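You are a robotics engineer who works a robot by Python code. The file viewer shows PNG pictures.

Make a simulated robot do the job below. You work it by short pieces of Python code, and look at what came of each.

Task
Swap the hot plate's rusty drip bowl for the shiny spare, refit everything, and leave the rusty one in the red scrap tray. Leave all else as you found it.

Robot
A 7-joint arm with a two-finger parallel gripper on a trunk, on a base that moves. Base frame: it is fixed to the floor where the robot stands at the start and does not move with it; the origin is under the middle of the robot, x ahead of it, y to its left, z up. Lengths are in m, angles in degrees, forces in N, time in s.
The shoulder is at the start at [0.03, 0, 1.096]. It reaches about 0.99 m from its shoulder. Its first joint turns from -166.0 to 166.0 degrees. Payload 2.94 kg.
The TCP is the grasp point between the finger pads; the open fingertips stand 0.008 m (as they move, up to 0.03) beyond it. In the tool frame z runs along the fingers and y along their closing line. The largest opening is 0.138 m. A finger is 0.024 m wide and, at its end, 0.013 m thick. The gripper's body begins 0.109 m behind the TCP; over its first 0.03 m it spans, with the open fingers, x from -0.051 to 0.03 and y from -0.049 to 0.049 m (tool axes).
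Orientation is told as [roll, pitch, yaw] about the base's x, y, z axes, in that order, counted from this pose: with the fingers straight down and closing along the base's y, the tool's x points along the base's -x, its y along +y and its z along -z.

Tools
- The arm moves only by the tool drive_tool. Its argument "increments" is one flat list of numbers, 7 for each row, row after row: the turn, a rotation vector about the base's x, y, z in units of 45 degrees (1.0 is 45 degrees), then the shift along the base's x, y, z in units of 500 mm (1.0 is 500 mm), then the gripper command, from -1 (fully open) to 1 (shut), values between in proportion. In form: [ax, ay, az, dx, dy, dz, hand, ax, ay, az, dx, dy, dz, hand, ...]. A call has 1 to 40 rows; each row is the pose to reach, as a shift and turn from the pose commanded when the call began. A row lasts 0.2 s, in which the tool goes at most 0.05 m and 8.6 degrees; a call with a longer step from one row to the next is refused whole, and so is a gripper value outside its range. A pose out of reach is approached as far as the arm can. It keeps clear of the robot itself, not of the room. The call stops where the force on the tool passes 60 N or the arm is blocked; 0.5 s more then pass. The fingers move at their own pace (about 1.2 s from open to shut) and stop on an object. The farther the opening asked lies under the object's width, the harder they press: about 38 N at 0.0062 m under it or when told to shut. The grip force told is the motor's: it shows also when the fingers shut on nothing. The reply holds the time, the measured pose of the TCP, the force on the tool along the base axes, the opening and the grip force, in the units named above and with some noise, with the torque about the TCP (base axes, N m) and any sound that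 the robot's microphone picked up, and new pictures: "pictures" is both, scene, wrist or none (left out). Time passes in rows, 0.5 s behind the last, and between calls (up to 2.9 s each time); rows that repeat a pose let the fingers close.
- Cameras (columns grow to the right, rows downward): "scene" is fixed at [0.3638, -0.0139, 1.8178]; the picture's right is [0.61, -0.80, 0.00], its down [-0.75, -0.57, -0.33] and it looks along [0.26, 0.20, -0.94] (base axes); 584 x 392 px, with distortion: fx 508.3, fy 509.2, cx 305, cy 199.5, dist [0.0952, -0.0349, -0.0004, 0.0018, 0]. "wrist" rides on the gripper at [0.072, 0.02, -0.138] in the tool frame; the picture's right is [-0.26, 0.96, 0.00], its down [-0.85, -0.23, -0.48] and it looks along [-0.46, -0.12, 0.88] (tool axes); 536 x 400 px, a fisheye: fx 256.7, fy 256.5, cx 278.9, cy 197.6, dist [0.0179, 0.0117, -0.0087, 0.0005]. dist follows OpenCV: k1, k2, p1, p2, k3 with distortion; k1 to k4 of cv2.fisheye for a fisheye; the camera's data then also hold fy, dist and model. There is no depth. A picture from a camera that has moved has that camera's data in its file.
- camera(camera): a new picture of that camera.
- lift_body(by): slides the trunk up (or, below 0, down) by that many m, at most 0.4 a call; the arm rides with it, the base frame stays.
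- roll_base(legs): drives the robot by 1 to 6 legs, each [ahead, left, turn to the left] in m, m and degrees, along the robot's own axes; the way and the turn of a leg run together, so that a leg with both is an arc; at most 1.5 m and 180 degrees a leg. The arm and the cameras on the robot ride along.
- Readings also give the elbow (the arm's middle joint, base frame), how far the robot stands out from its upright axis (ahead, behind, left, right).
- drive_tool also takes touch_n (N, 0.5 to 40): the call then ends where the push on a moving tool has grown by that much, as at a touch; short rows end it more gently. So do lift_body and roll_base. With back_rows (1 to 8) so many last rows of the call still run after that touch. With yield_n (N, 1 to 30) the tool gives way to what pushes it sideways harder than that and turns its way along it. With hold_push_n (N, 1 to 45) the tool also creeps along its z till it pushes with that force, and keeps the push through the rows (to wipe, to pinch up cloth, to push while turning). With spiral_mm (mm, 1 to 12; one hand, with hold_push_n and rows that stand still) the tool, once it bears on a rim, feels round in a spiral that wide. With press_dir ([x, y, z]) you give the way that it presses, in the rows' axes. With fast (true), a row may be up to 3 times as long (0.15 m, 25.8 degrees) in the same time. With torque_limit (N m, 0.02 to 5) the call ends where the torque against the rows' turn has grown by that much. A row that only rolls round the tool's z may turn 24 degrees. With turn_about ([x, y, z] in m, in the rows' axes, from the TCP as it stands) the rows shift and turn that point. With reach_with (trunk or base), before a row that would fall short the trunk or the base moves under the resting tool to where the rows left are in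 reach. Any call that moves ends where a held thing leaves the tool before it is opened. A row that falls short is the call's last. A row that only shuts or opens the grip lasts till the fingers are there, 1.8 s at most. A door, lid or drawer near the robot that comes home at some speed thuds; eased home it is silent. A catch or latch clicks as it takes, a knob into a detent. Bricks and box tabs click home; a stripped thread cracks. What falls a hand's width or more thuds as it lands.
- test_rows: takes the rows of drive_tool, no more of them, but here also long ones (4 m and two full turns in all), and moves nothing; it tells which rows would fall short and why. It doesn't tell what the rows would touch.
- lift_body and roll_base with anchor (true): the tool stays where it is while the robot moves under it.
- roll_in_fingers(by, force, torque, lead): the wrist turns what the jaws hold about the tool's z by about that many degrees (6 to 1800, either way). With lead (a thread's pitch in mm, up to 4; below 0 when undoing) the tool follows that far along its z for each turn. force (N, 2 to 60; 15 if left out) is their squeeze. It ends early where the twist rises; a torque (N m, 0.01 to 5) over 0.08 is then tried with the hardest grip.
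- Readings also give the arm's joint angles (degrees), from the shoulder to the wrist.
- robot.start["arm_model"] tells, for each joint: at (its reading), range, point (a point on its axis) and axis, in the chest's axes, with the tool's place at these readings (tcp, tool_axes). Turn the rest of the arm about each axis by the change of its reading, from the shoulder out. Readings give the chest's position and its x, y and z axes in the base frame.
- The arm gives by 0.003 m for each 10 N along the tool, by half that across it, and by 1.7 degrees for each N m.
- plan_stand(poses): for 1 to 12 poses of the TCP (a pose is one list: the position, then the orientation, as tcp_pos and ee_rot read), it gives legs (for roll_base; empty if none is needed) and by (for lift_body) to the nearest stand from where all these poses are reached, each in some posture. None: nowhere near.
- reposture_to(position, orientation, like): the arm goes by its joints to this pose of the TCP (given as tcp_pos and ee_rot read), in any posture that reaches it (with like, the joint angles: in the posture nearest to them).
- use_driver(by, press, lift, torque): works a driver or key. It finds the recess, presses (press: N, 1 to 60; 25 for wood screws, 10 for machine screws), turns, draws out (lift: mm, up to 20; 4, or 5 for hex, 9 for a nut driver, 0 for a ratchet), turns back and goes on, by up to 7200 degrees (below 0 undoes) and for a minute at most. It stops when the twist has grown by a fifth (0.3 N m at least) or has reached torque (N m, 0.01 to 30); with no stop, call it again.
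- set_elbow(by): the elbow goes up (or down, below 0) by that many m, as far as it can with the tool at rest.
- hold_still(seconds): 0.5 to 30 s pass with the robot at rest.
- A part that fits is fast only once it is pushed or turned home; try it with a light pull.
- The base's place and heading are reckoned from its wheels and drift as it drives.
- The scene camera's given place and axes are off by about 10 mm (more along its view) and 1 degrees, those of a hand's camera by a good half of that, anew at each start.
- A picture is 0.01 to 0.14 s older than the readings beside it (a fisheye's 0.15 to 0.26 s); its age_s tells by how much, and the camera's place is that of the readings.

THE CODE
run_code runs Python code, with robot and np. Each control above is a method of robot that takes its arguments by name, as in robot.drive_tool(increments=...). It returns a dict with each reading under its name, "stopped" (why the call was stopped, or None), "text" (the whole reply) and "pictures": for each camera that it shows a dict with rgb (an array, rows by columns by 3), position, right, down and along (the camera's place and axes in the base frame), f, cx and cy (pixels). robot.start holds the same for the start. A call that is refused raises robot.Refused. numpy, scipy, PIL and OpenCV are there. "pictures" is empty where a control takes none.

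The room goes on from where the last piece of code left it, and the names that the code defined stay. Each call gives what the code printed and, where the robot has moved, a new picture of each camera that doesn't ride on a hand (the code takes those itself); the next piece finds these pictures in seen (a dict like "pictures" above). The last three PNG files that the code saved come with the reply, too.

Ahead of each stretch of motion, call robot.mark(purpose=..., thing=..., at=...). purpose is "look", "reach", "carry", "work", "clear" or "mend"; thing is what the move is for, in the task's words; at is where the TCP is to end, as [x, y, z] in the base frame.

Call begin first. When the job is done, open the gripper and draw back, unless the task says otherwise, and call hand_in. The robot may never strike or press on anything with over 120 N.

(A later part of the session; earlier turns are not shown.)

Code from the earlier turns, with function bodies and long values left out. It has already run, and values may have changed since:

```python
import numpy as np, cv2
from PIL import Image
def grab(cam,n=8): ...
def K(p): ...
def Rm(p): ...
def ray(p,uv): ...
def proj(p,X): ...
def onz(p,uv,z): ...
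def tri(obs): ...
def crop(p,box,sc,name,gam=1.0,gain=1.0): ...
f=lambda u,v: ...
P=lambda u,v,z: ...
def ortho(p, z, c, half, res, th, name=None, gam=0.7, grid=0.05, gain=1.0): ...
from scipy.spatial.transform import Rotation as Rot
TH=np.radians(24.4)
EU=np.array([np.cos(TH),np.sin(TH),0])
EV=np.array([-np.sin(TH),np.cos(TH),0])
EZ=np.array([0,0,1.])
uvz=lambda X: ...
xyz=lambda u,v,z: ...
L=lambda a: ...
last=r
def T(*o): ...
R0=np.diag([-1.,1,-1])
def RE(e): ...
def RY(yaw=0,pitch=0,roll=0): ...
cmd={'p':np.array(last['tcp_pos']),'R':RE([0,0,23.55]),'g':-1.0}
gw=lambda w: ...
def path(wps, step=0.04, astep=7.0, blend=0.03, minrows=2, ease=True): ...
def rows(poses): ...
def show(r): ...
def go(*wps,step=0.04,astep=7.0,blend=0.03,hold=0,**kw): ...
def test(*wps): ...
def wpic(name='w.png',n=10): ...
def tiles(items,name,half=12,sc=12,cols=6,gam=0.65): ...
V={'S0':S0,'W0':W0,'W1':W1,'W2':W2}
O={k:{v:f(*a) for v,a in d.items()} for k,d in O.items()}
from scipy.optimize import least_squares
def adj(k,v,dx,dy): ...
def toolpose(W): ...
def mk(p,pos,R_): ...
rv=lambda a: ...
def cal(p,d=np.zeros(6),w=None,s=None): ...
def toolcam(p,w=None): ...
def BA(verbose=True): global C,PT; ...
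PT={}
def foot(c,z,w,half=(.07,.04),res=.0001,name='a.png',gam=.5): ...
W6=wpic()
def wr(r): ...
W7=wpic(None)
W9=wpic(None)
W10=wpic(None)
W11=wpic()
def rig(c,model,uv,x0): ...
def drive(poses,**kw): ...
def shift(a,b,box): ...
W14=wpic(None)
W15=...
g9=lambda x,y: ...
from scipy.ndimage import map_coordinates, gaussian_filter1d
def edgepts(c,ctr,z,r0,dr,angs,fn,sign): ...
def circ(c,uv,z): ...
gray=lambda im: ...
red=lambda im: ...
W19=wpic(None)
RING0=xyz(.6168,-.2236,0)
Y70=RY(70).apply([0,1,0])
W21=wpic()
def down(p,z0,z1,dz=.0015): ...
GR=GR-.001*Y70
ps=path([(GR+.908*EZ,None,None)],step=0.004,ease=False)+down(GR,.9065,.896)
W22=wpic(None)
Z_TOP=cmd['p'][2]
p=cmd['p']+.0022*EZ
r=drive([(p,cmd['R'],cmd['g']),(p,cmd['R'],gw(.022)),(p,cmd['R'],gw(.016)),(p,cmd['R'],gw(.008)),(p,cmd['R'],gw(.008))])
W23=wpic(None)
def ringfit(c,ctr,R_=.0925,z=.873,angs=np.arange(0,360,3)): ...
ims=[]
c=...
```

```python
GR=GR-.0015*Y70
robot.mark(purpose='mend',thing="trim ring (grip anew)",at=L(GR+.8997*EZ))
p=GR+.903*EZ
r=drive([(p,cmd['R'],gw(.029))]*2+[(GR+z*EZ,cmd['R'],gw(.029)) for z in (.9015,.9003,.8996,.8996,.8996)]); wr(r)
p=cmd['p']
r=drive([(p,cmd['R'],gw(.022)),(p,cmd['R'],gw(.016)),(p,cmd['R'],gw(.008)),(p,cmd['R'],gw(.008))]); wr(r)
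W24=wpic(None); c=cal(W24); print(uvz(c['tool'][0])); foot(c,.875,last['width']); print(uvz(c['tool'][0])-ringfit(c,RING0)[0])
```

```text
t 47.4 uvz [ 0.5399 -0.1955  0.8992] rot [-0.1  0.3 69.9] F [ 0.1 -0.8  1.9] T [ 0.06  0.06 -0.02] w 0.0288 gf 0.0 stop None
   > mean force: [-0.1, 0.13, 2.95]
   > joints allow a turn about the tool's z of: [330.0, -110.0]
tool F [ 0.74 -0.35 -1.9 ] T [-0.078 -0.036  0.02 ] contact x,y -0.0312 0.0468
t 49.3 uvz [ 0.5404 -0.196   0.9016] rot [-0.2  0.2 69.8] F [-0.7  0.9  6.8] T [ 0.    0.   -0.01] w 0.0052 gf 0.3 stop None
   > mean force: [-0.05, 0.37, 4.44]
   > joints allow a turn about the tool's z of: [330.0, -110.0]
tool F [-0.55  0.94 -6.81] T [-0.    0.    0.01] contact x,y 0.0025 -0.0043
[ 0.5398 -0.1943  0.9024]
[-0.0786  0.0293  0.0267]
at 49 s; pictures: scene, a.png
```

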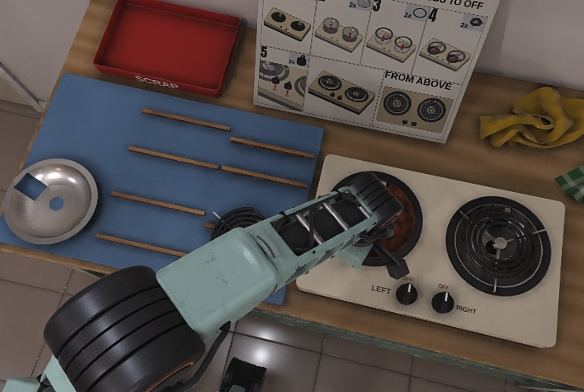

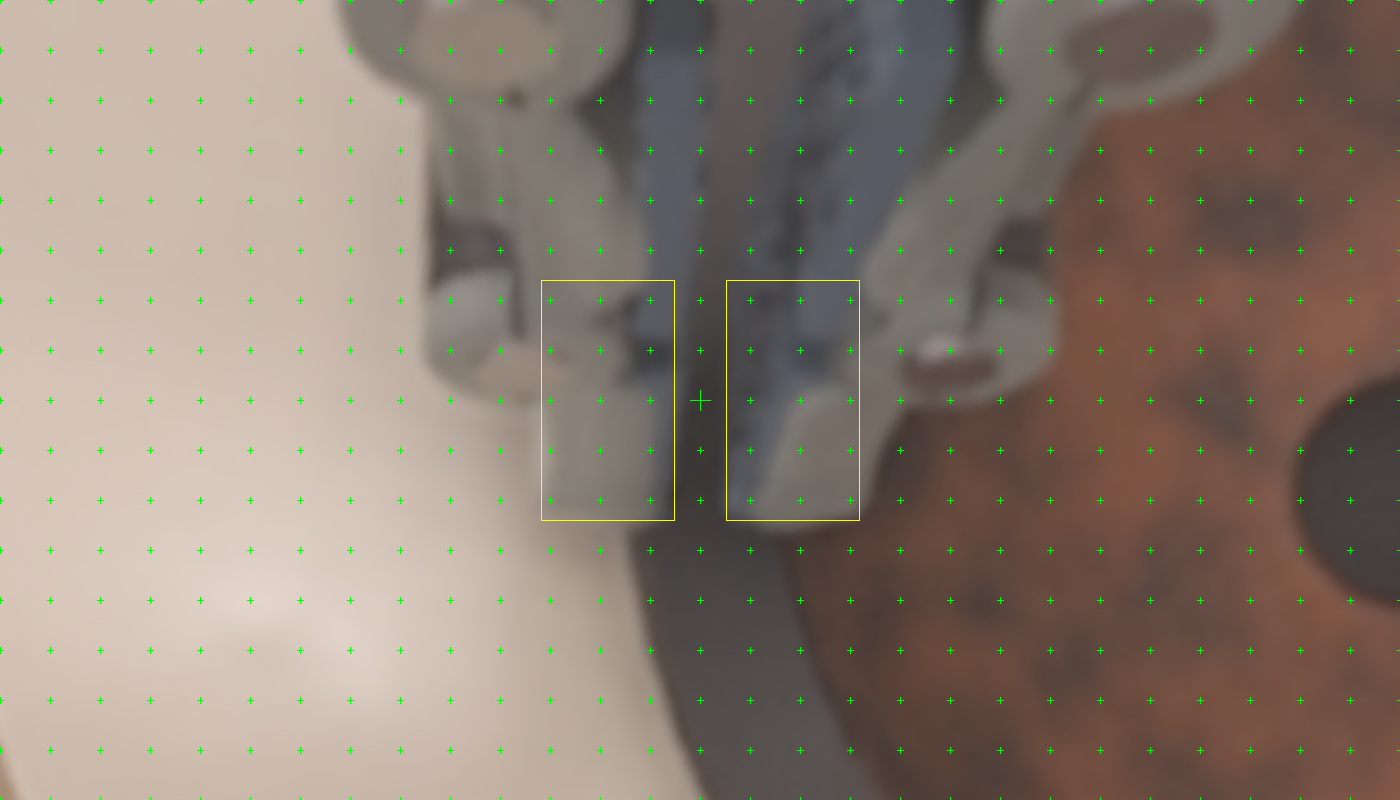

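```python
tipz=lambda w:0.0305-0.0614+np.sqrt(0.0614**2-(w/2-.0215)**2)
R_=cmd['R']
r=drive([(GR+.906*EZ,R_,cmd['g']),(GR+.907*EZ,R_,gw(.023)),(GR+.906*EZ,R_,gw(.023)),(GR+.903*EZ,R_,gw(.023)),(GR+.9005*EZ,R_,gw(.023)),(GR-.002*Y70+.8995*EZ,R_,gw(.023))]); wr(r)
GR=GR-.002*Y70
W25=wpic(None); foot(cal(W25),.875,last['width'],name='a.png')
r=drive([(GR+.8988*EZ,R_,gw(.018))]*2); wr(r)
W26=wpic(None); foot(cal(W26),.875,last['width'],name='b.png')
```

```text
t 50.8 uvz [ 0.5434 -0.1972  0.8991] rot [-0.1  0.2 69.8] F [-0.9  2.1  3. ] T [0.08 0.1  0.  ] w 0.0229 gf 0.6 stop None
   > joints allow a turn about the tool's z of: [330.0, -110.0]
tool F [-1.61  1.58 -3.01] T [-0.117 -0.039 -0.   ] contact x,y 0.004 0.0225
t 51.6 uvz [ 0.5432 -0.1971  0.8988] rot [ 0.   0.2 69.9] F [-0.   0.1  3. ] T [0.01 0.04 0.05] w 0.0189 gf 1.9 stop None
   > joints allow a turn about the tool's z of: [330.0, -110.0]
tool F [-0.1   0.09 -3.  ] T [-0.04   0.007 -0.05 ] contact x,y 0.0033 0.0125
at 52 s; pictures: scene, a.png, b.png
```

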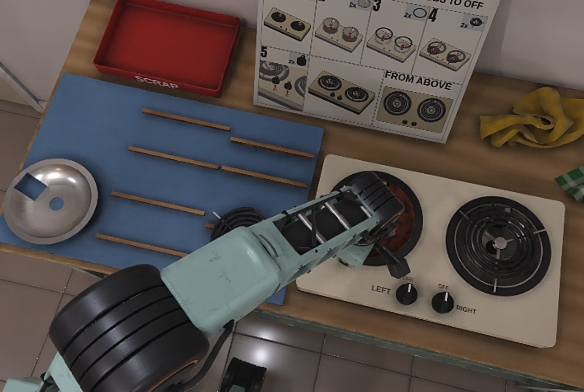

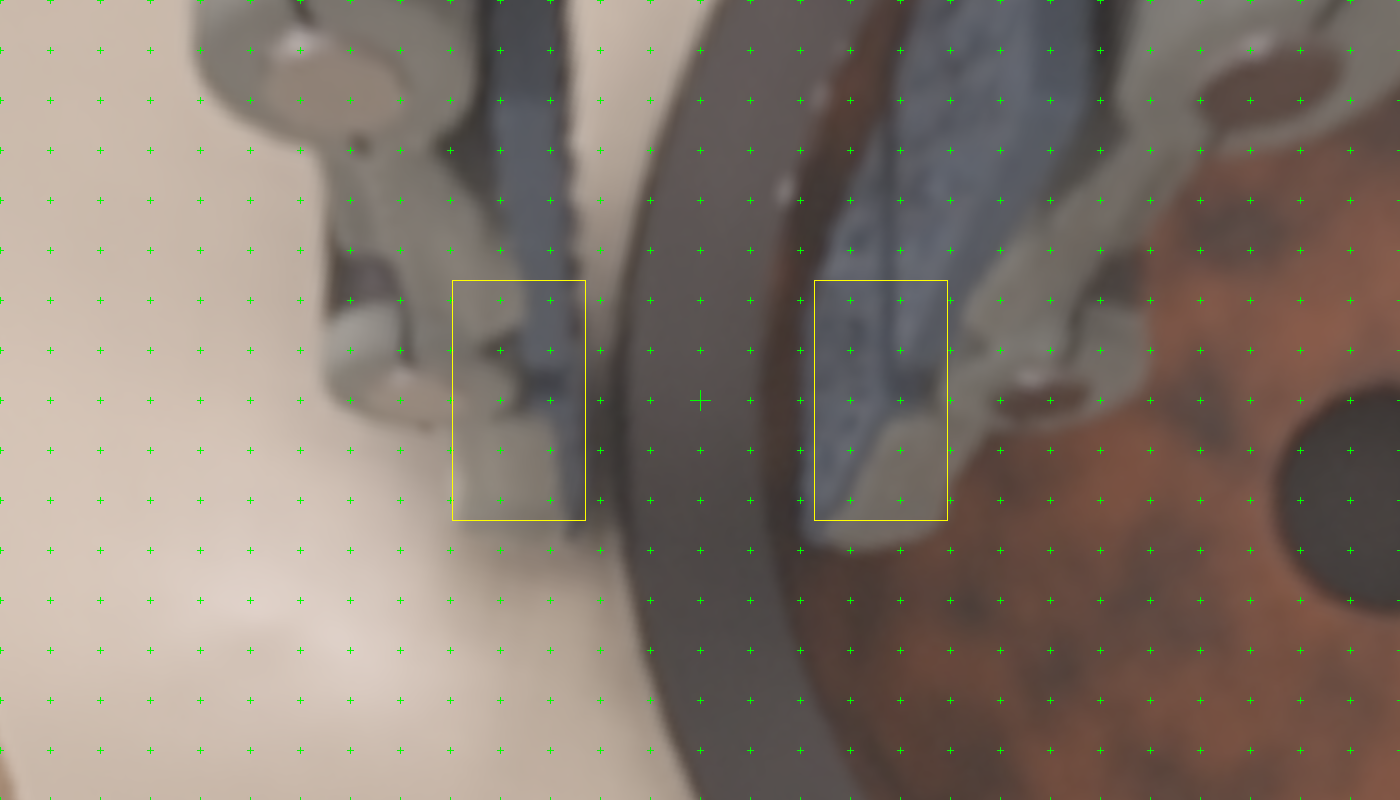

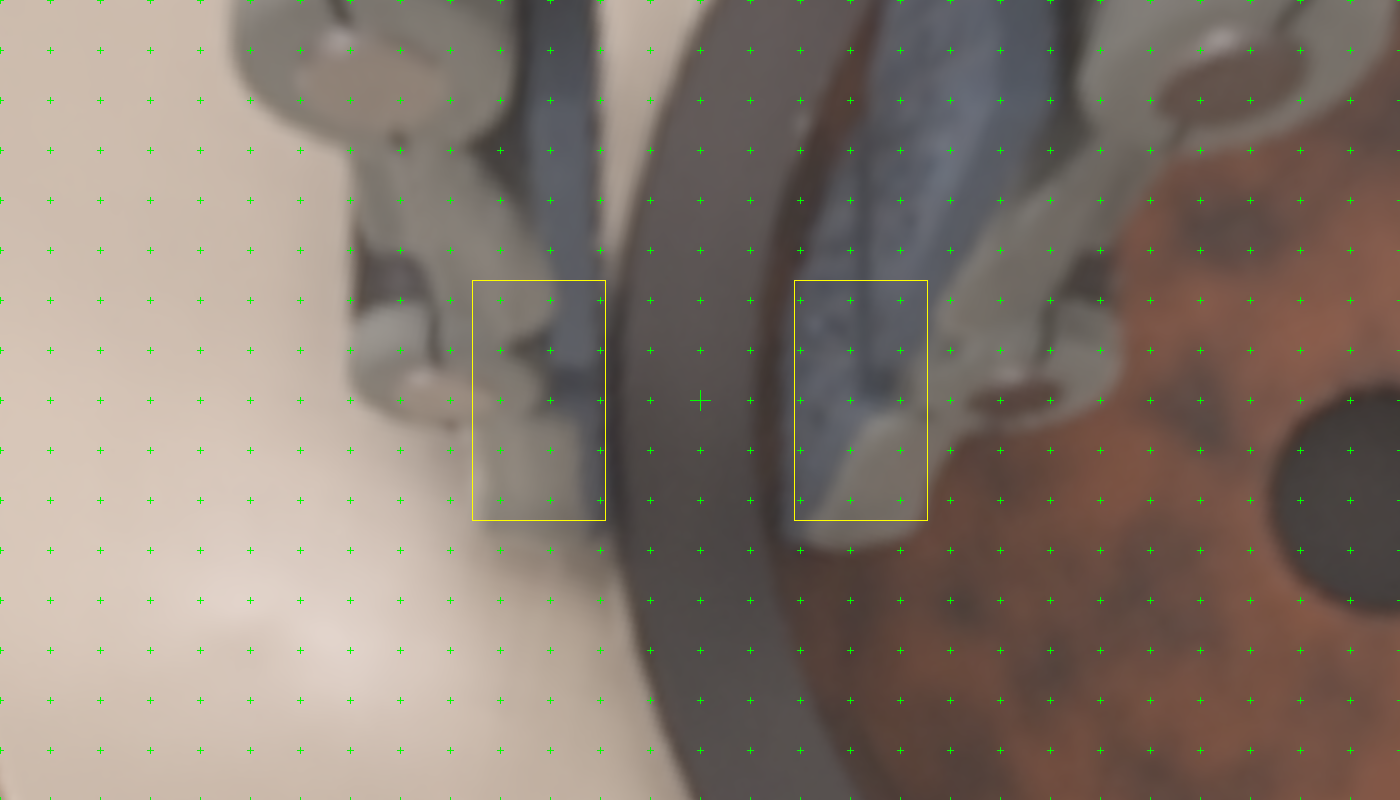

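```python
r=drive([(GR+.8982*EZ,R_,gw(.0135))]*3); wr(r)
W27=wpic(None); foot(cal(W27),.875,last['width'],name='b.png')
```

```text
t 52.8 uvz [ 0.5416 -0.1972  0.9005] rot [-0.4  0.1 70.1] F [-1.3  0.9  6.8] T [ 0.04  0.09 -0.01] w 0.0152 gf 10.0 stop None
   > mean force: [-1.81, -0.9, 7.35]
   > joints allow a turn about the tool's z of: [330.0, -110.0]
tool F [-0.41  1.52 -6.81] T [-0.1   -0.008  0.01 ] contact x,y 0.0008 0.0076
at 53 s; pictures: scene, b.png
```

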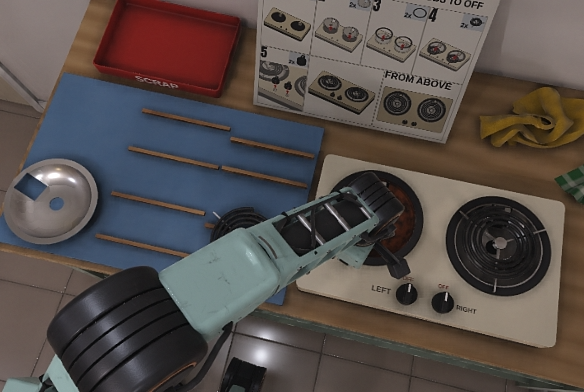

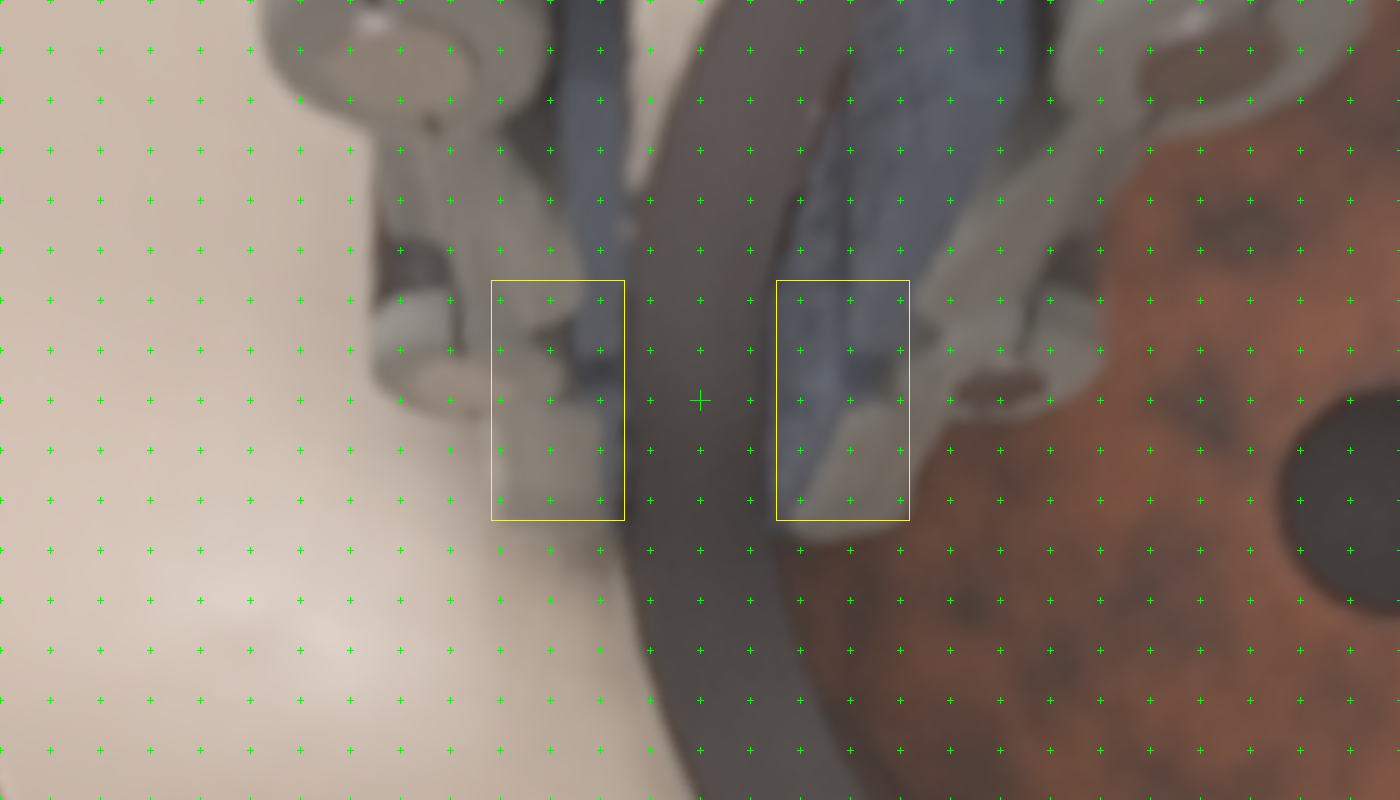

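```python
GR2=GR-.031*Y70
robot.mark(purpose='work',thing="trim ring (slide its band over the hollow)",at=L(GR2+.8997*EZ))
r=go((GR+.8997*EZ,None,None),(GR2+.8997*EZ,None,None),step=0.004,blend=0.001,touch_n=10); wr(r)
W28=wpic(); c=cal(W28); foot(c,.875,last['width'],name='b.png'); print(ringfit(c,GR2-.0845*Y70))
```

```text
t 55.2 uvz [ 0.5632 -0.2036  0.9002] rot [-0.1 -0.1 69.7] F [ 0.3 -0.8  0.4] T [ 0.    0.   -0.01] w 0.0129 gf 0.0 stop stopped in row 8: the held thing left the tool; the commanded pose is now the measured one
   > joints allow a turn about the tool's z of: [320.0, -110.0]
   > stopped in row 8: the held thing left the tool; the commanded pose is now the measured one
tool F [ 0.64 -0.56 -0.4 ] T [0.   0.   0.01] contact x,y -0.0504 0.0437
(array([ 0.653 , -0.2342,  0.8719]), 0.00102, 104)
at 55 s; pictures: scene, w.png, b.png
```

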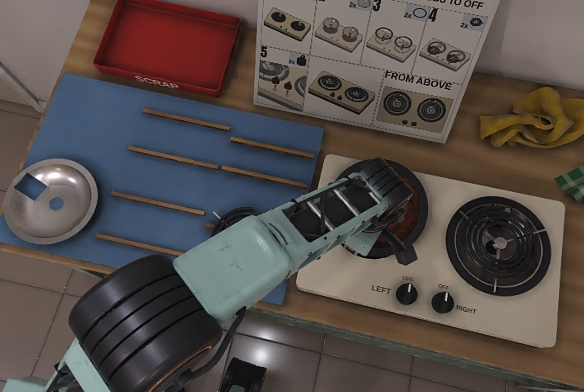

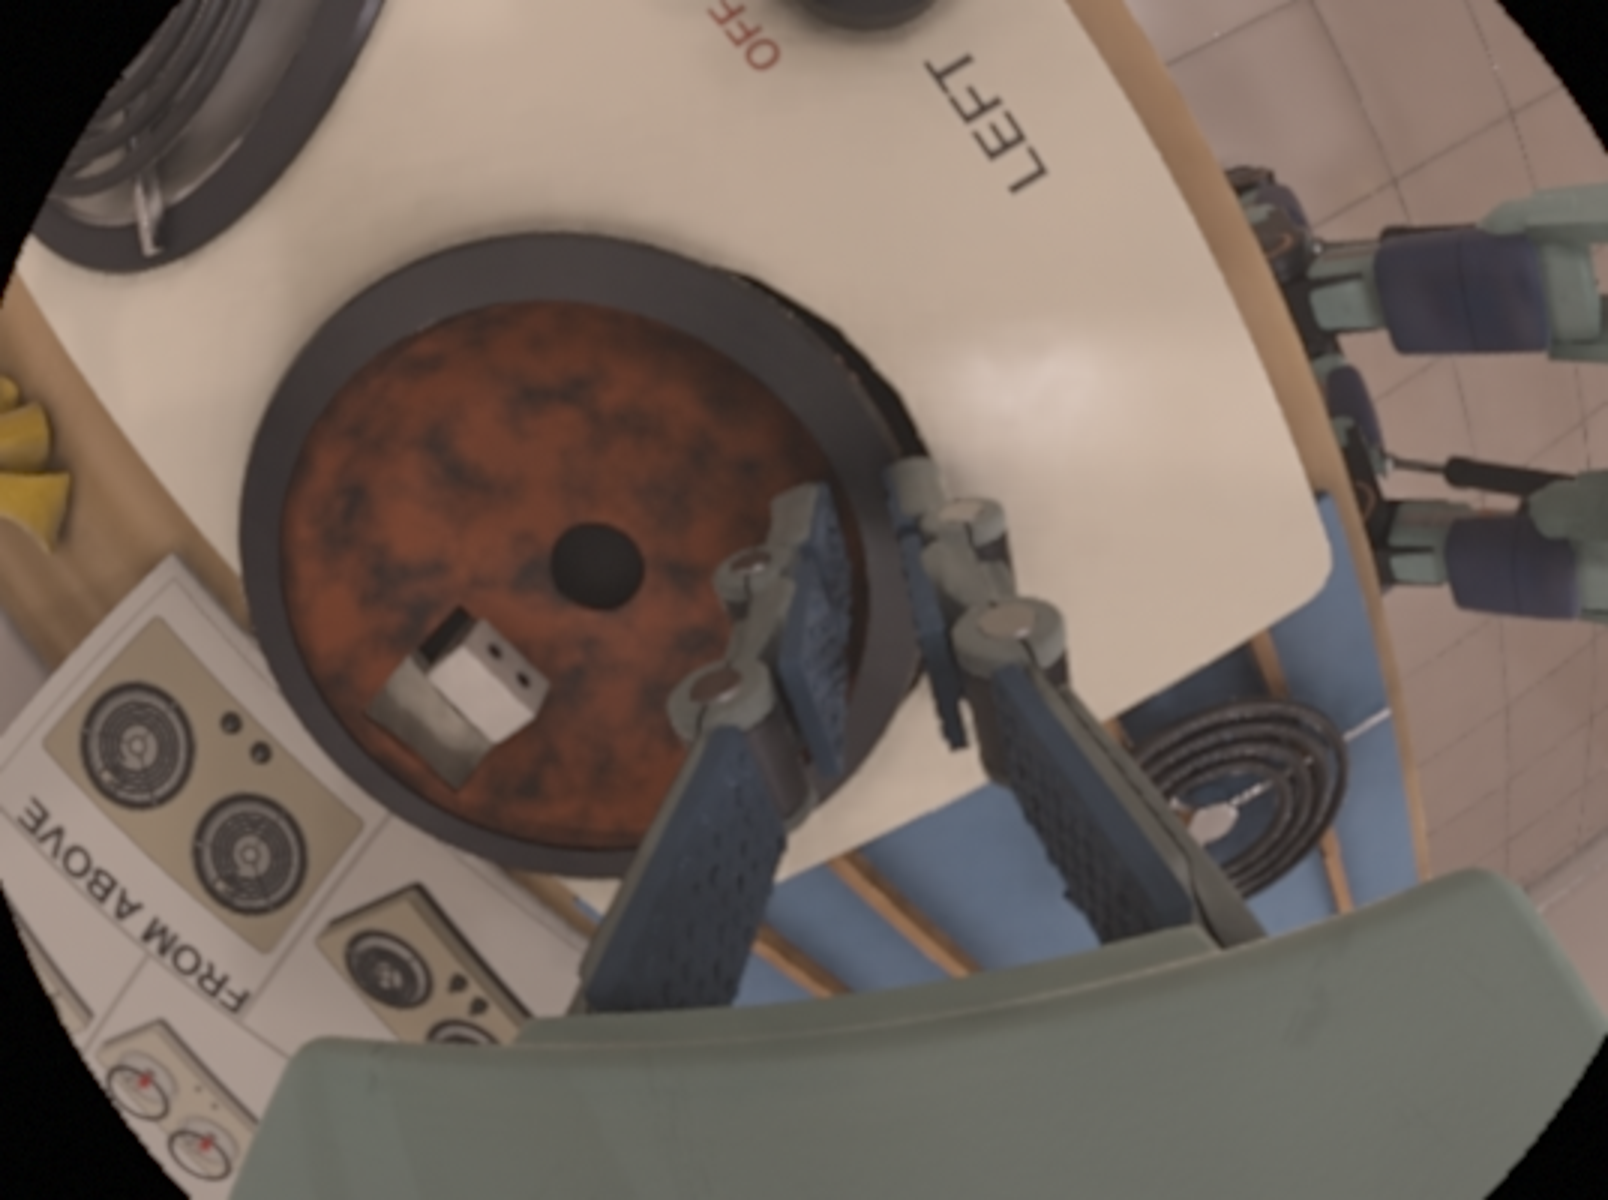

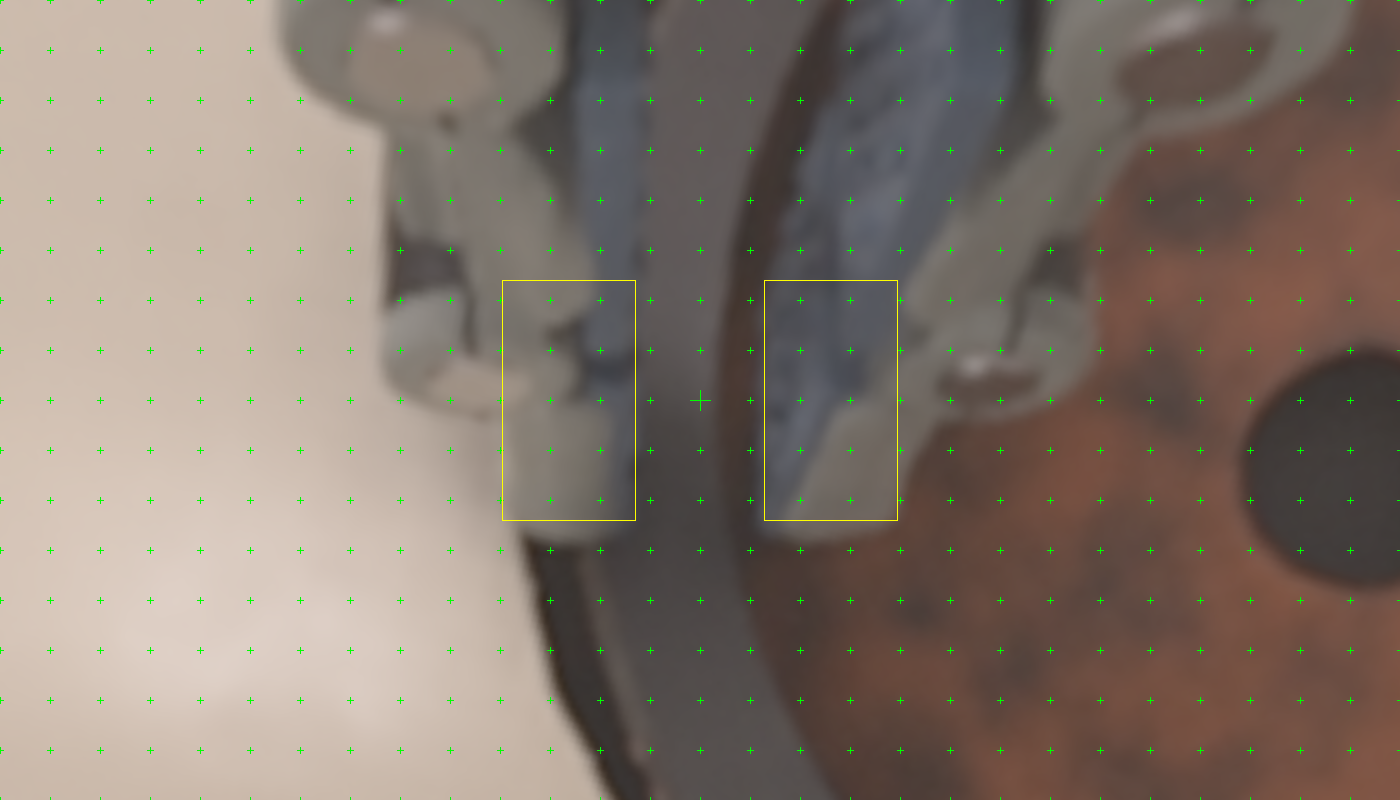

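```python
W29=wpic(); c=cal(W29); print(uvz(c['tool'][0]),W29['age_s'])
def circle3(cs,R_,x0):
    # cs: list of (camera, pixel points); returns centre and normal
    def res(x):
        n=EZ+x[3]*EU+x[4]*EV; n/=np.linalg.norm(n); o=[]
        for c,uv in cs:
            d=ray(c,uv); t=((x[:3]-c['position'])@n)/(d@n); o.append(np.linalg.norm(c['position']+d*t[:,None]-x[:3],axis=1)-R_)
        return np.concatenate(o)
    s=least_squares(res,x0,loss='cauchy',f_scale=.0004,x_scale=[.01,.01,.01,.1,.1]); print('circle',uvz(s.x[:3]),'normal lean u,v',np.degrees(np.arctan(s.x[3:])).round(1),'med',np.median(abs(s.fun)).round(5)); return s.x
o=edgepts(c,xyz(.653,-.234,0),.872,.0935,.007,np.arange(0,360,3),gray,1)
xr=circle3([(c,o)],.0925,np.r_[xyz(.645,-.232,.882),-.12,.04])
S3=grab('scene',10); crop(S3,(312,145,442,275),9,'b.png',0.55)
crop(W29,(200,70,330,240),7,'a.png',0.45)
```

```text
[ 0.5633 -0.2025  0.9   ] 0.219
circle [ 0.6523 -0.2352  0.8701] normal lean u,v [-1.3 -1.2] med 0.00091
at 55 s; pictures: w.png, b.png, a.png
```

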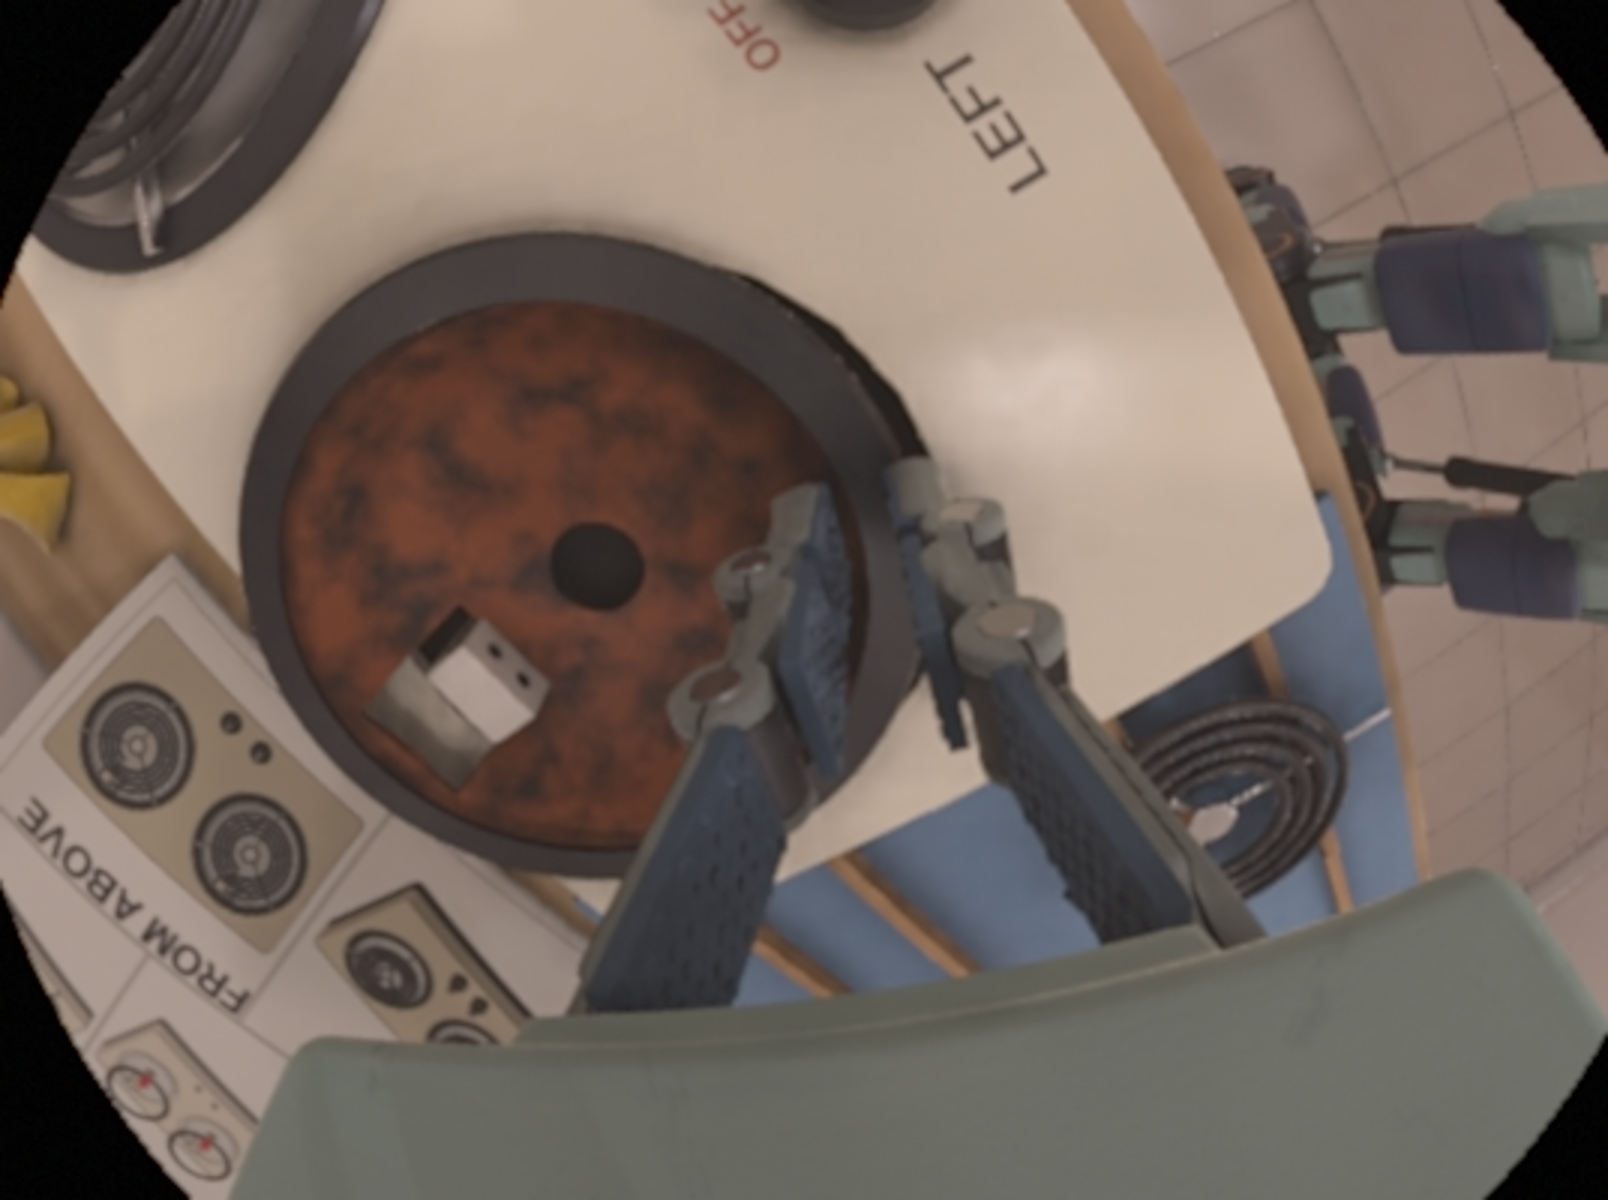

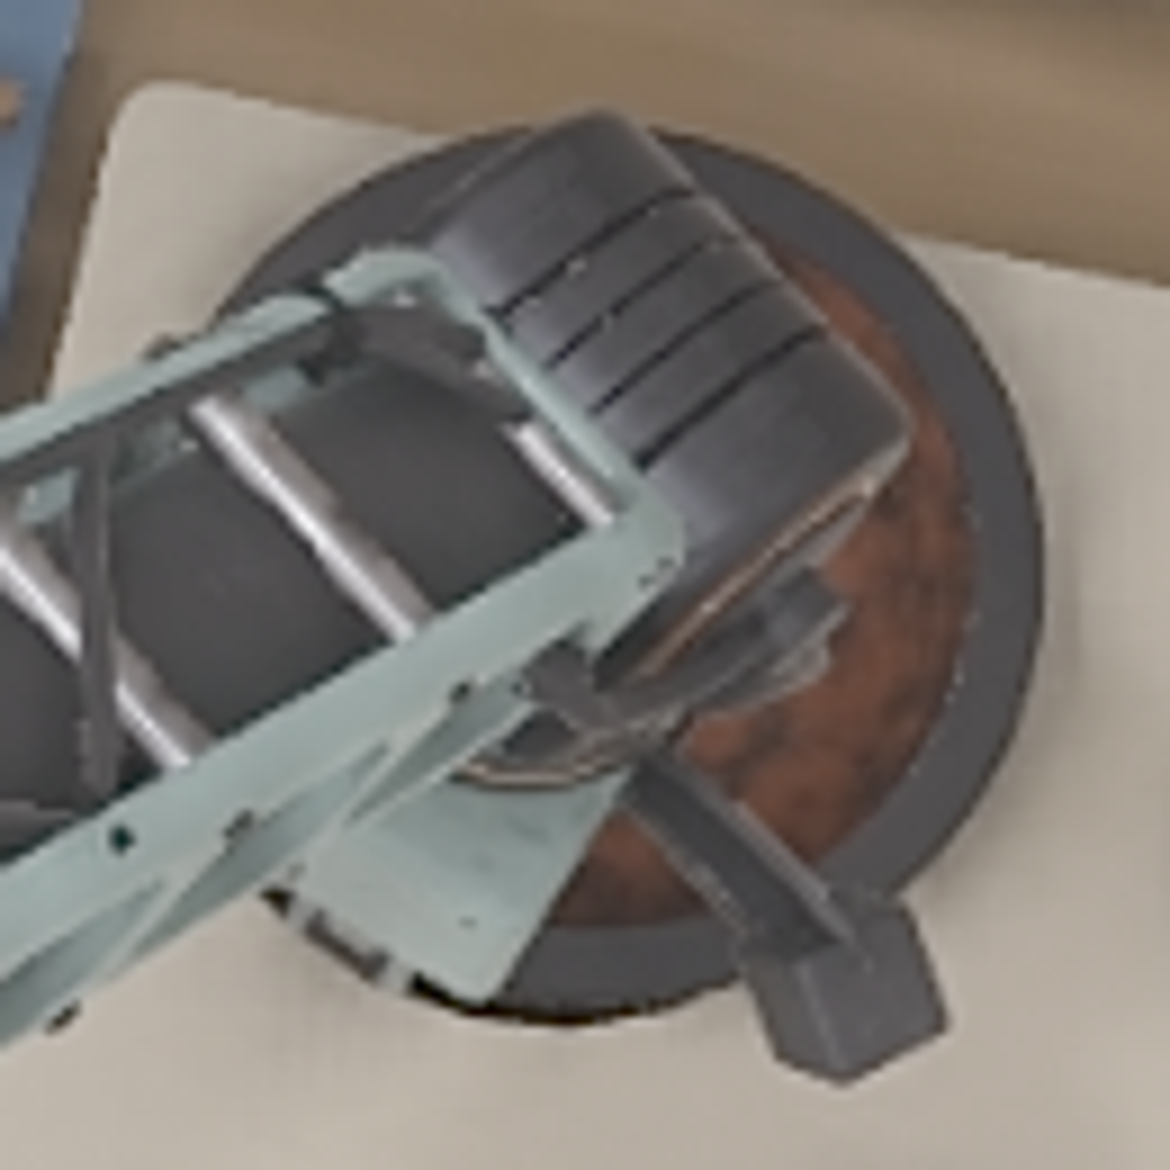

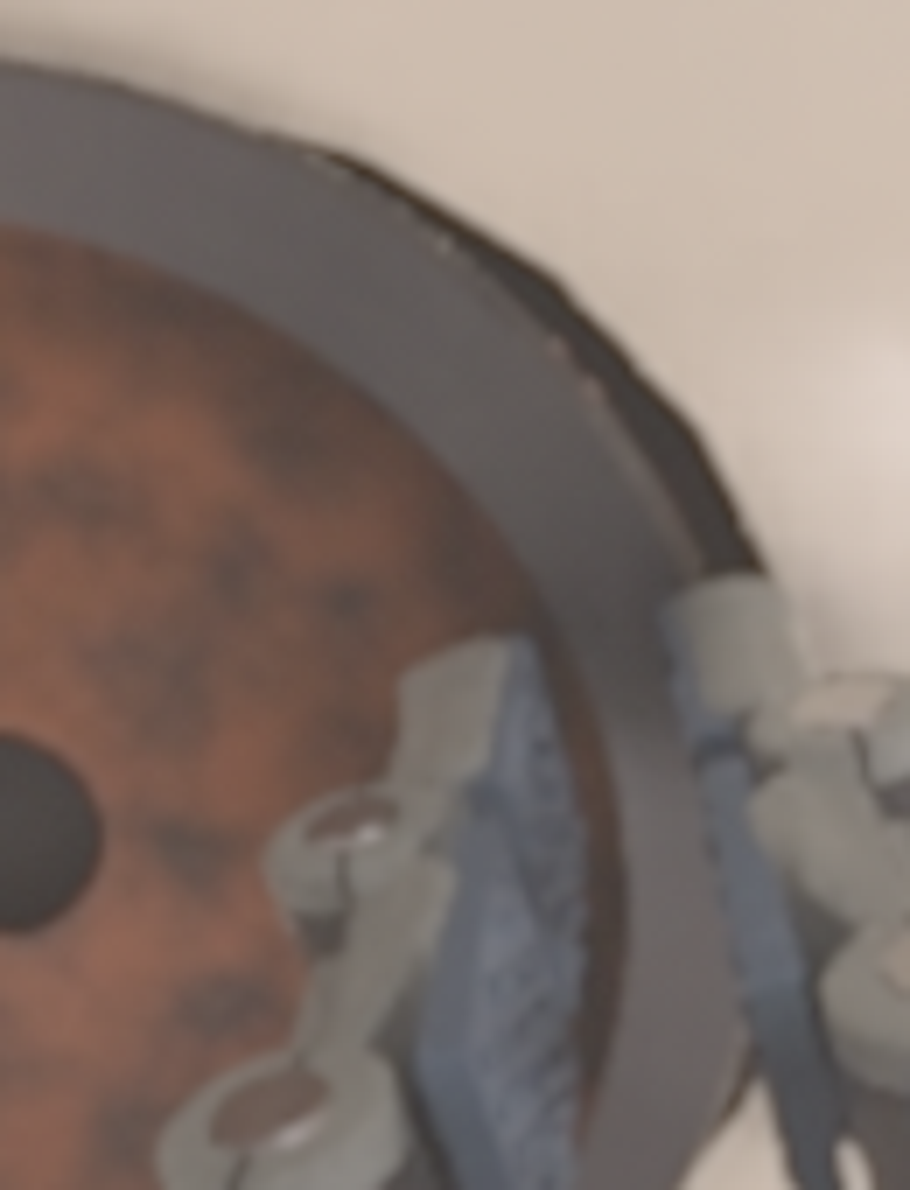

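```python
def frame(x):
    n=EZ+x[3]*EU+x[4]*EV; n/=np.linalg.norm(n); a=EU-(EU@n)*n; a/=np.linalg.norm(a); return a,np.cross(n,a),n
def edge3(c,x,r0,dr,angs,fn,sign,dz=0):
    a_,b_,n=frame(x); im=fn(c['rgb']); out=[]; rs=np.linspace(r0-dr,r0+dr,81)
    for a in np.radians(angs):
        uv=proj(c,x[:3]+dz*n+rs[:,None]*(np.cos(a)*a_+np.sin(a)*b_))
        if uv.min()<1 or uv[:,0].max()>im.shape[1]-2 or uv[:,1].max()>im.shape[0]-2: continue
        g=gaussian_filter1d(map_coordinates(im,[uv[:,1],uv[:,0]],order=1),3,order=1)*sign; i=np.argmax(g)
        if 3<i<77: out.append((uv[i],g[i]))
    m=np.median([o[1] for o in out]); return np.array([o[0] for o in out if o[1]>.3*m])
man=np.array([f(*a) for a in [(700,265),(560,232),(400,270),(290,380),(240,530),(270,670),(350,770),(450,843),(610,877),(850,775),(900,690),(840,365)]])
xr=circle3([(c,man)],.0925,np.r_[xyz(.645,-.232,.882),-.12,.04])
ang=np.r_[-100:90:3]
o=edge3(c,xr,.0925,.004,ang,gray,1); cs=cal(S3); os_=edge3(cs,xr,.0925,.006,np.r_[-115:-10:3,25:60:3],gray,1)
xr=circle3([(c,np.r_[o,man[-3:],man[-3:]])],.0925,xr)
circle3([(c,np.r_[o,man[-3:],man[-3:]]),(cs,os_)],.0925,xr)
i_=edge3(c,xr,.0775,.004,np.r_[-165:90:3],red,-1); circle3([(c,i_)],.0775,xr)
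# bowl shape
V['W21']=W21
for k,a in {'offL':(637,87),'cardB':(129,728),'cardA':(231,830),'skFL':(476,698),'skBL':(443,725),'skFR':(411,632),'hR':(441,638),'hL':(467,664),'mat1':(1240,490),'bh':(585,537),'wL':(540,641),'wR':(467,564)}.items(): O.setdefault(k,{})['W21']=f(*a)
for k,a in {'bh':(523,548),'wL':(475,355),'wR':(640,388)}.items(): O[k]['S0']=g9(*a)
BA(False); print({k:uvz(PT[k]) for k in ('bh','wL','wR','skFL','skBL','skFR','hR','hL','offL','hubL','hole','mat1')})
g10=lambda x,y:((x+.5)/10-.5,150+(y+.5)/10-.5)
rim=np.array([g10(*a) for a in [(580,82),(800,150),(930,290),(982,450),(940,640),(800,820),(620,920),(440,945),(250,895),(100,760),(38,570),(75,380),(250,185),(400,110)]])
inn=np.array([g10(*a) for a in [(570,137),(760,190),(880,320),(917,470),(860,660),(700,810),(450,880),(260,830)]])
rw=np.array([f(*a) for a in [(1549,77),(1516,120),(1498,200),(1506,275),(1540,332),(1580,349)]])
for R_ in (.087,.088,.089,.09): circle3([(C['S0'],rim),(C['W1'],rw)],R_,np.r_[xyz(.527,.397,.835),0,0])
for z in (.83,.835): print(circ(C['S0'],rim,z),circ(C['S0'],inn,z),uvz(onz(C['S0'],[g10(273,227),g10(137,377)],z-.003)))
print(uvz(onz(C['S0'],[g10(475,363),g10(345,510),g10(569,538)],.807)))
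```

```text
circle [ 0.6388 -0.2283  0.8798] normal lean u,v [-8.   2.2] med 0.00025
circle [ 0.6388 -0.2295  0.8801] normal lean u,v [-8.4  1.1] med 0.00012
circle [ 0.6406 -0.2298  0.8807] normal lean u,v [-7.1  0.6] med 0.00024
circle [ 0.6381 -0.2285  0.8832] normal lean u,v [-7.4  2.2] med 0.00013
rms 0.7465005062425424 w [-0.0014 -0.0064 -0.0002] [ 0.66 -0.24 -0.17] s [-0.0019  0.002  -0.0213] [-0.59  0.68 -0.02] tip [0.008  0.0318]
finger res [[0.2, -0.1], [0.3, 0.5], [-0.6, 0.3], [-0.4, 0.5], [0.5, -0.7], [-1.3, -0.1], [-0.0, 1.2]]
W0 [-0.0006 -0.0027 -0.0003] [-0.03 -0.01 -0.13]
W1 [-0.0001  0.0039 -0.0001] [ 0.03 -0.04  0.15]
W2 [-0.0008  0.0006 -0.0002] [ 0.07  0.08 -0.02]
W3 [ 0.0001  0.0005 -0.0013] [ 0.09  0.03 -0.1 ]
W4 [ 0.0001  0.0003 -0.0013] [-0.07 -0.14  0.02]
W8 [-0.0004 -0.0002  0.001 ] [ 0.01 -0.07  0.12]
W13 [ 0.0001 -0.0001  0.0031] [ 0.    0.02 -0.06]
W15 [ 0.0022 -0.0005  0.0002] [-0.01 -0.    0.04]
W16 [ 0.0002 -0.0004 -0.0007] [-0.01  0.11 -0.05]
W17 [-0.0001  0.0004  0.0014] [ 0.   -0.06 -0.04]
W18 [ 0.0007 -0.001  -0.0002] [-0.02 -0.12 -0.04]
W21 [-0.0012 -0.001   0.0001] [-0.03  0.11  0.03]
{'bh': array([ 0.6194, -0.2229,  0.847 ]), 'wL': array([ 0.66  , -0.2046,  0.847 ]), 'wR': array([ 0.6605, -0.2406,  0.8469]), 'skFL': array([ 0.6742, -0.2087,  0.8738]), 'skBL': array([ 0.694 , -0.2083,  0.8741]), 'skFR': array([ 0.6746, -0.2382,  0.8736]), 'hR': array([ 0.6736, -0.2296,  0.8671]), 'hL': array([ 0.6739, -0.2175,  0.8663]), 'offL': array([ 0.5214, -0.3077,  0.8689]), 'hubL': array([ 0.621 , -0.2237,  0.8839]), 'hole': array([0.5272, 0.3981, 0.8061]), 'mat1': array([ 0.4296, -0.0919,  0.802 ])}
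circle [0.5259 0.3938 0.8348] normal lean u,v [-2.5 -2.6] med 0.00037
circle [0.5266 0.3953 0.8323] normal lean u,v [-1.8 -1.4] med 0.0006
circle [0.529  0.4029 0.8192] normal lean u,v [-2.4 -1.7] med 0.00027
circle [0.5273 0.3974 0.8303] normal lean u,v [ 1.4 -0.5] med 0.00089
(array([0.5271, 0.3977, 0.83  ]), np.float64(0.0894), 0.00122, 14) (array([0.5268, 0.3962, 0.83  ]), np.float64(0.0759), 0.00017, 8) [[0.5716 0.4657 0.827 ]
 [0.536  0.4787 0.827 ]]
(array([0.526 , 0.3948, 0.835 ]), np.float64(0.089), 0.00121, 14) (array([0.5258, 0.3933, 0.835 ]), np.float64(0.0755), 0.00017, 8) [[0.5703 0.4625 0.832 ]
 [0.5349 0.4754 0.832 ]]
[[0.558  0.4289 0.807 ]
 [0.5229 0.4417 0.807 ]
 [0.527  0.3971 0.807 ]]
at 55 s; pictures: none, as the robot has not moved
```

```python
c=cal(W29)
BM=np.array([[0,0,-.024],[.0408,-.0183,-.024],[.0408,.0183,-.024],[.0775,-.0185,0],[.0775,.0185,0]])
print('spare',end=' ');rig(C['S0'],BM,[g10(569,538),g10(475,363),g10(345,510),g10(273,227),g10(137,377)],xyz(.527,.397,.83))
xb=rig(c,BM[[0,1,3,4]],[f(597,566),f(461,606),f(364,712),f(459,791)],xyz(.635,-.228,.878))
hole=np.array([f(*a) for a in [(551,567),(565,533),(597,521),(630,534),(644,567),(632,598),(600,610),(566,598)]])
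crop(W29,(95,165,225,300),8,'a.png',0.5)
o=ortho(c,.869,xyz(.62,-.2235,0),(.12,.14),.00025,TH,None,0.45,0.01)
for r_ in (.078,.089): cv2.circle(o,(480,560),int(r_/.00025),(255,255,0),1)
Image.fromarray(o).save('b.png')
```

```text
spare [0.5258 0.3927 0.8401] rot about u,v,z [-0.5  2.6 70.6] res [-0.  -0.   0.   0.2  0.2 -0.  -0.2  0.  -0.  -0.2]
[ 0.634  -0.2267  0.8766] rot about u,v,z [-2.1 -5.8  1.8] res [-0.1  0.1  0.1 -0.6  0.4  0.4 -0.4  0.1]
at 55 s; pictures: a.png, b.png
```

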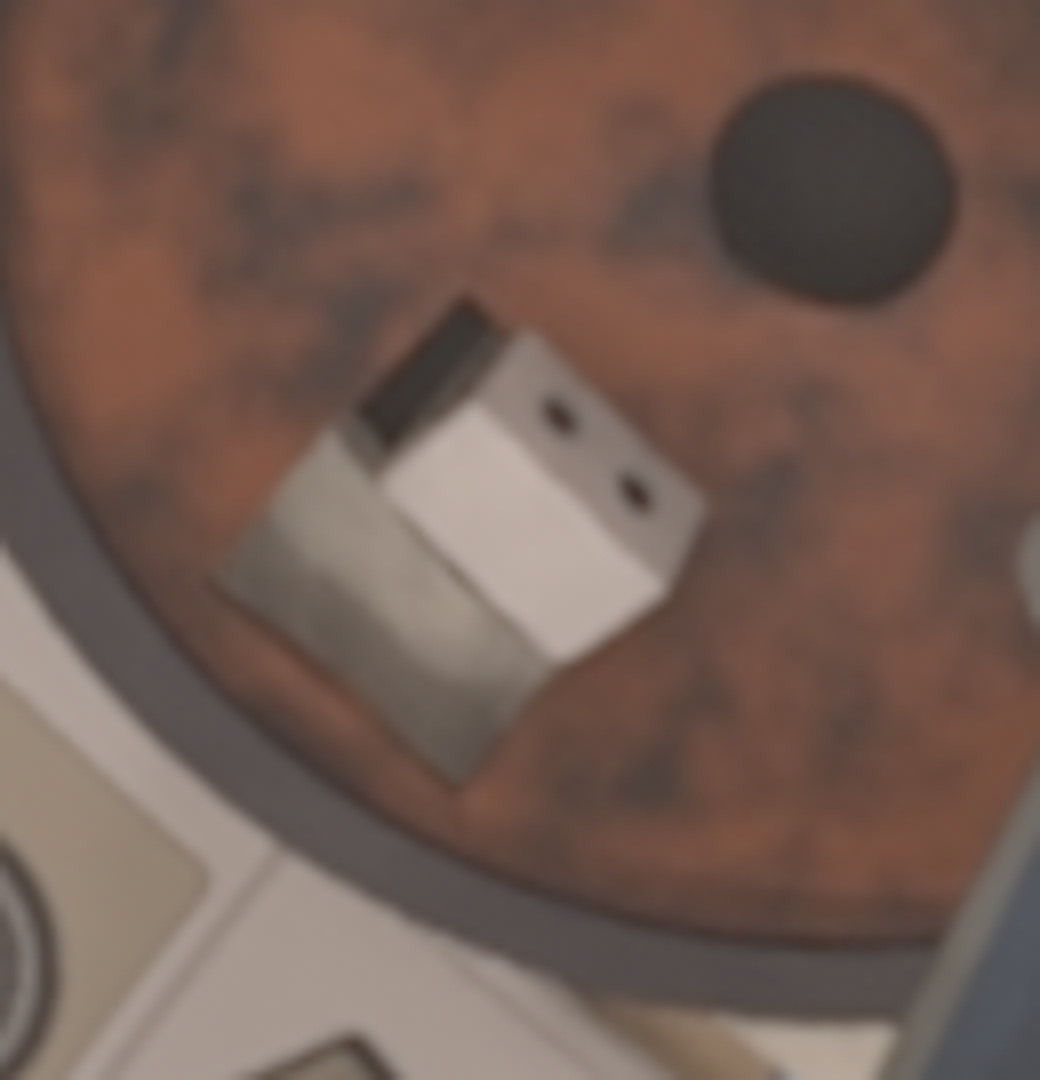

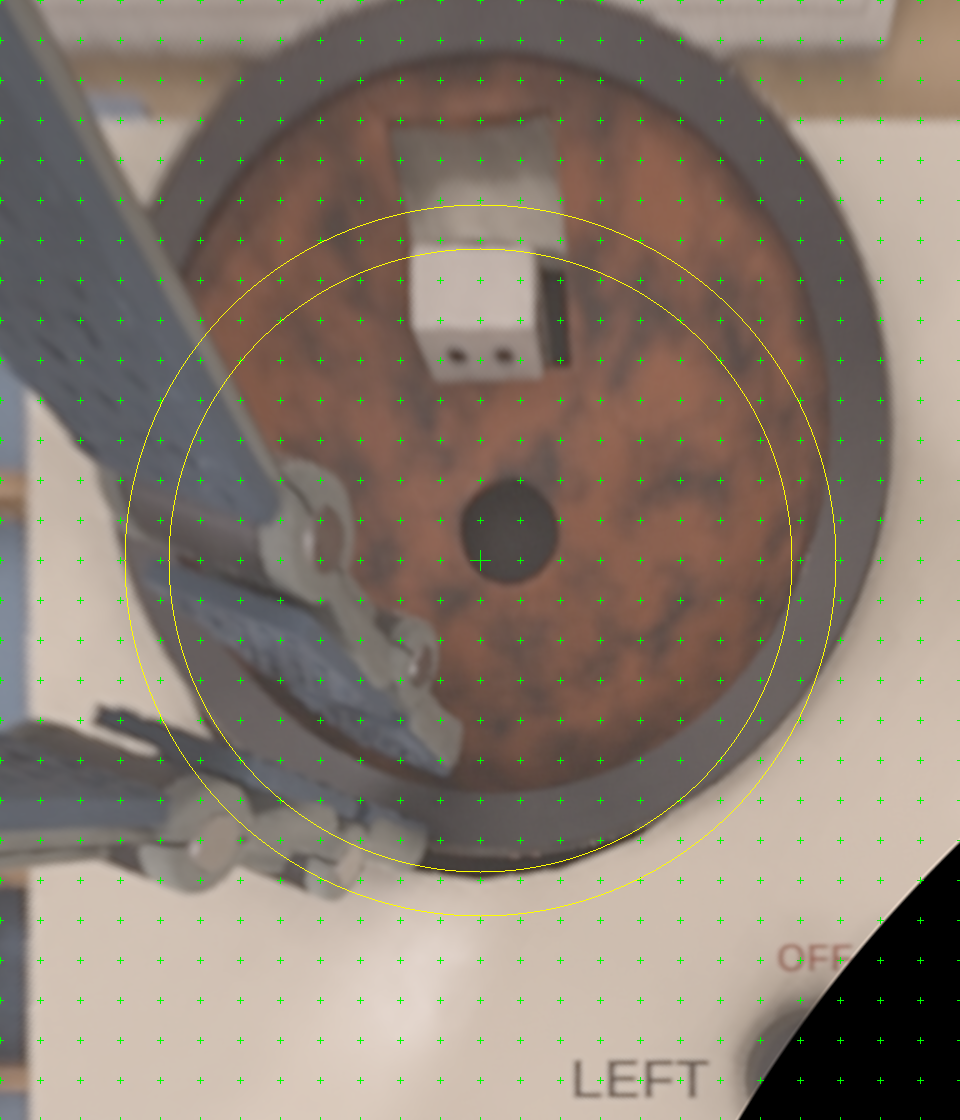

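```python
def ringpose(x,ang,r_,depth,w=.016):
    # tool pose for a radial pinch at angle ang (ccw from +u), tool +y outward; depth of lowest tip point under the plane
    a_,b_,n=frame(x); y=np.cos(np.radians(ang))*a_+np.sin(np.radians(ang))*b_; z=-n; Rt=np.array([np.cross(y,z),y,z]).T
    return x[:3]+r_*y+(tipz(w)+.001-depth)*n, Rot.from_matrix(Rt@R0)
xt=np.r_[xyz(.639,-.229,.8822),np.tan(np.radians([-7.8,1.6]))]
p,R_=ringpose(xt,88,.0845,-.014); print(uvz(p))
robot.mark(purpose='reach',thing="trim ring",at=L(ringpose(xt,88,.0845,.007)[0]))
r=go((cmd['p']+.018*EZ,None,None),(xyz(.59,-.16,.932),RY(35,-4),gw(.028)),(p,R_,None),step=0.02,blend=0.01)
W30=wpic(); c=cal(W30); print(uvz(c['tool'][0]))
```

```text
[ 0.636  -0.1434  0.9238]
t 58.2 uvz [ 0.6353 -0.1432  0.9243] rot [-1.2 -8.1 -2. ] F [-0.4  0.1 -0.3] T [-0.   -0.01  0.01] w 0.0269 gf 0.1 stop None
   > joints allow a turn about the tool's z of: [240.0, -190.0]
[ 0.6361 -0.1414  0.9236]
at 58 s; pictures: scene, w.png
```

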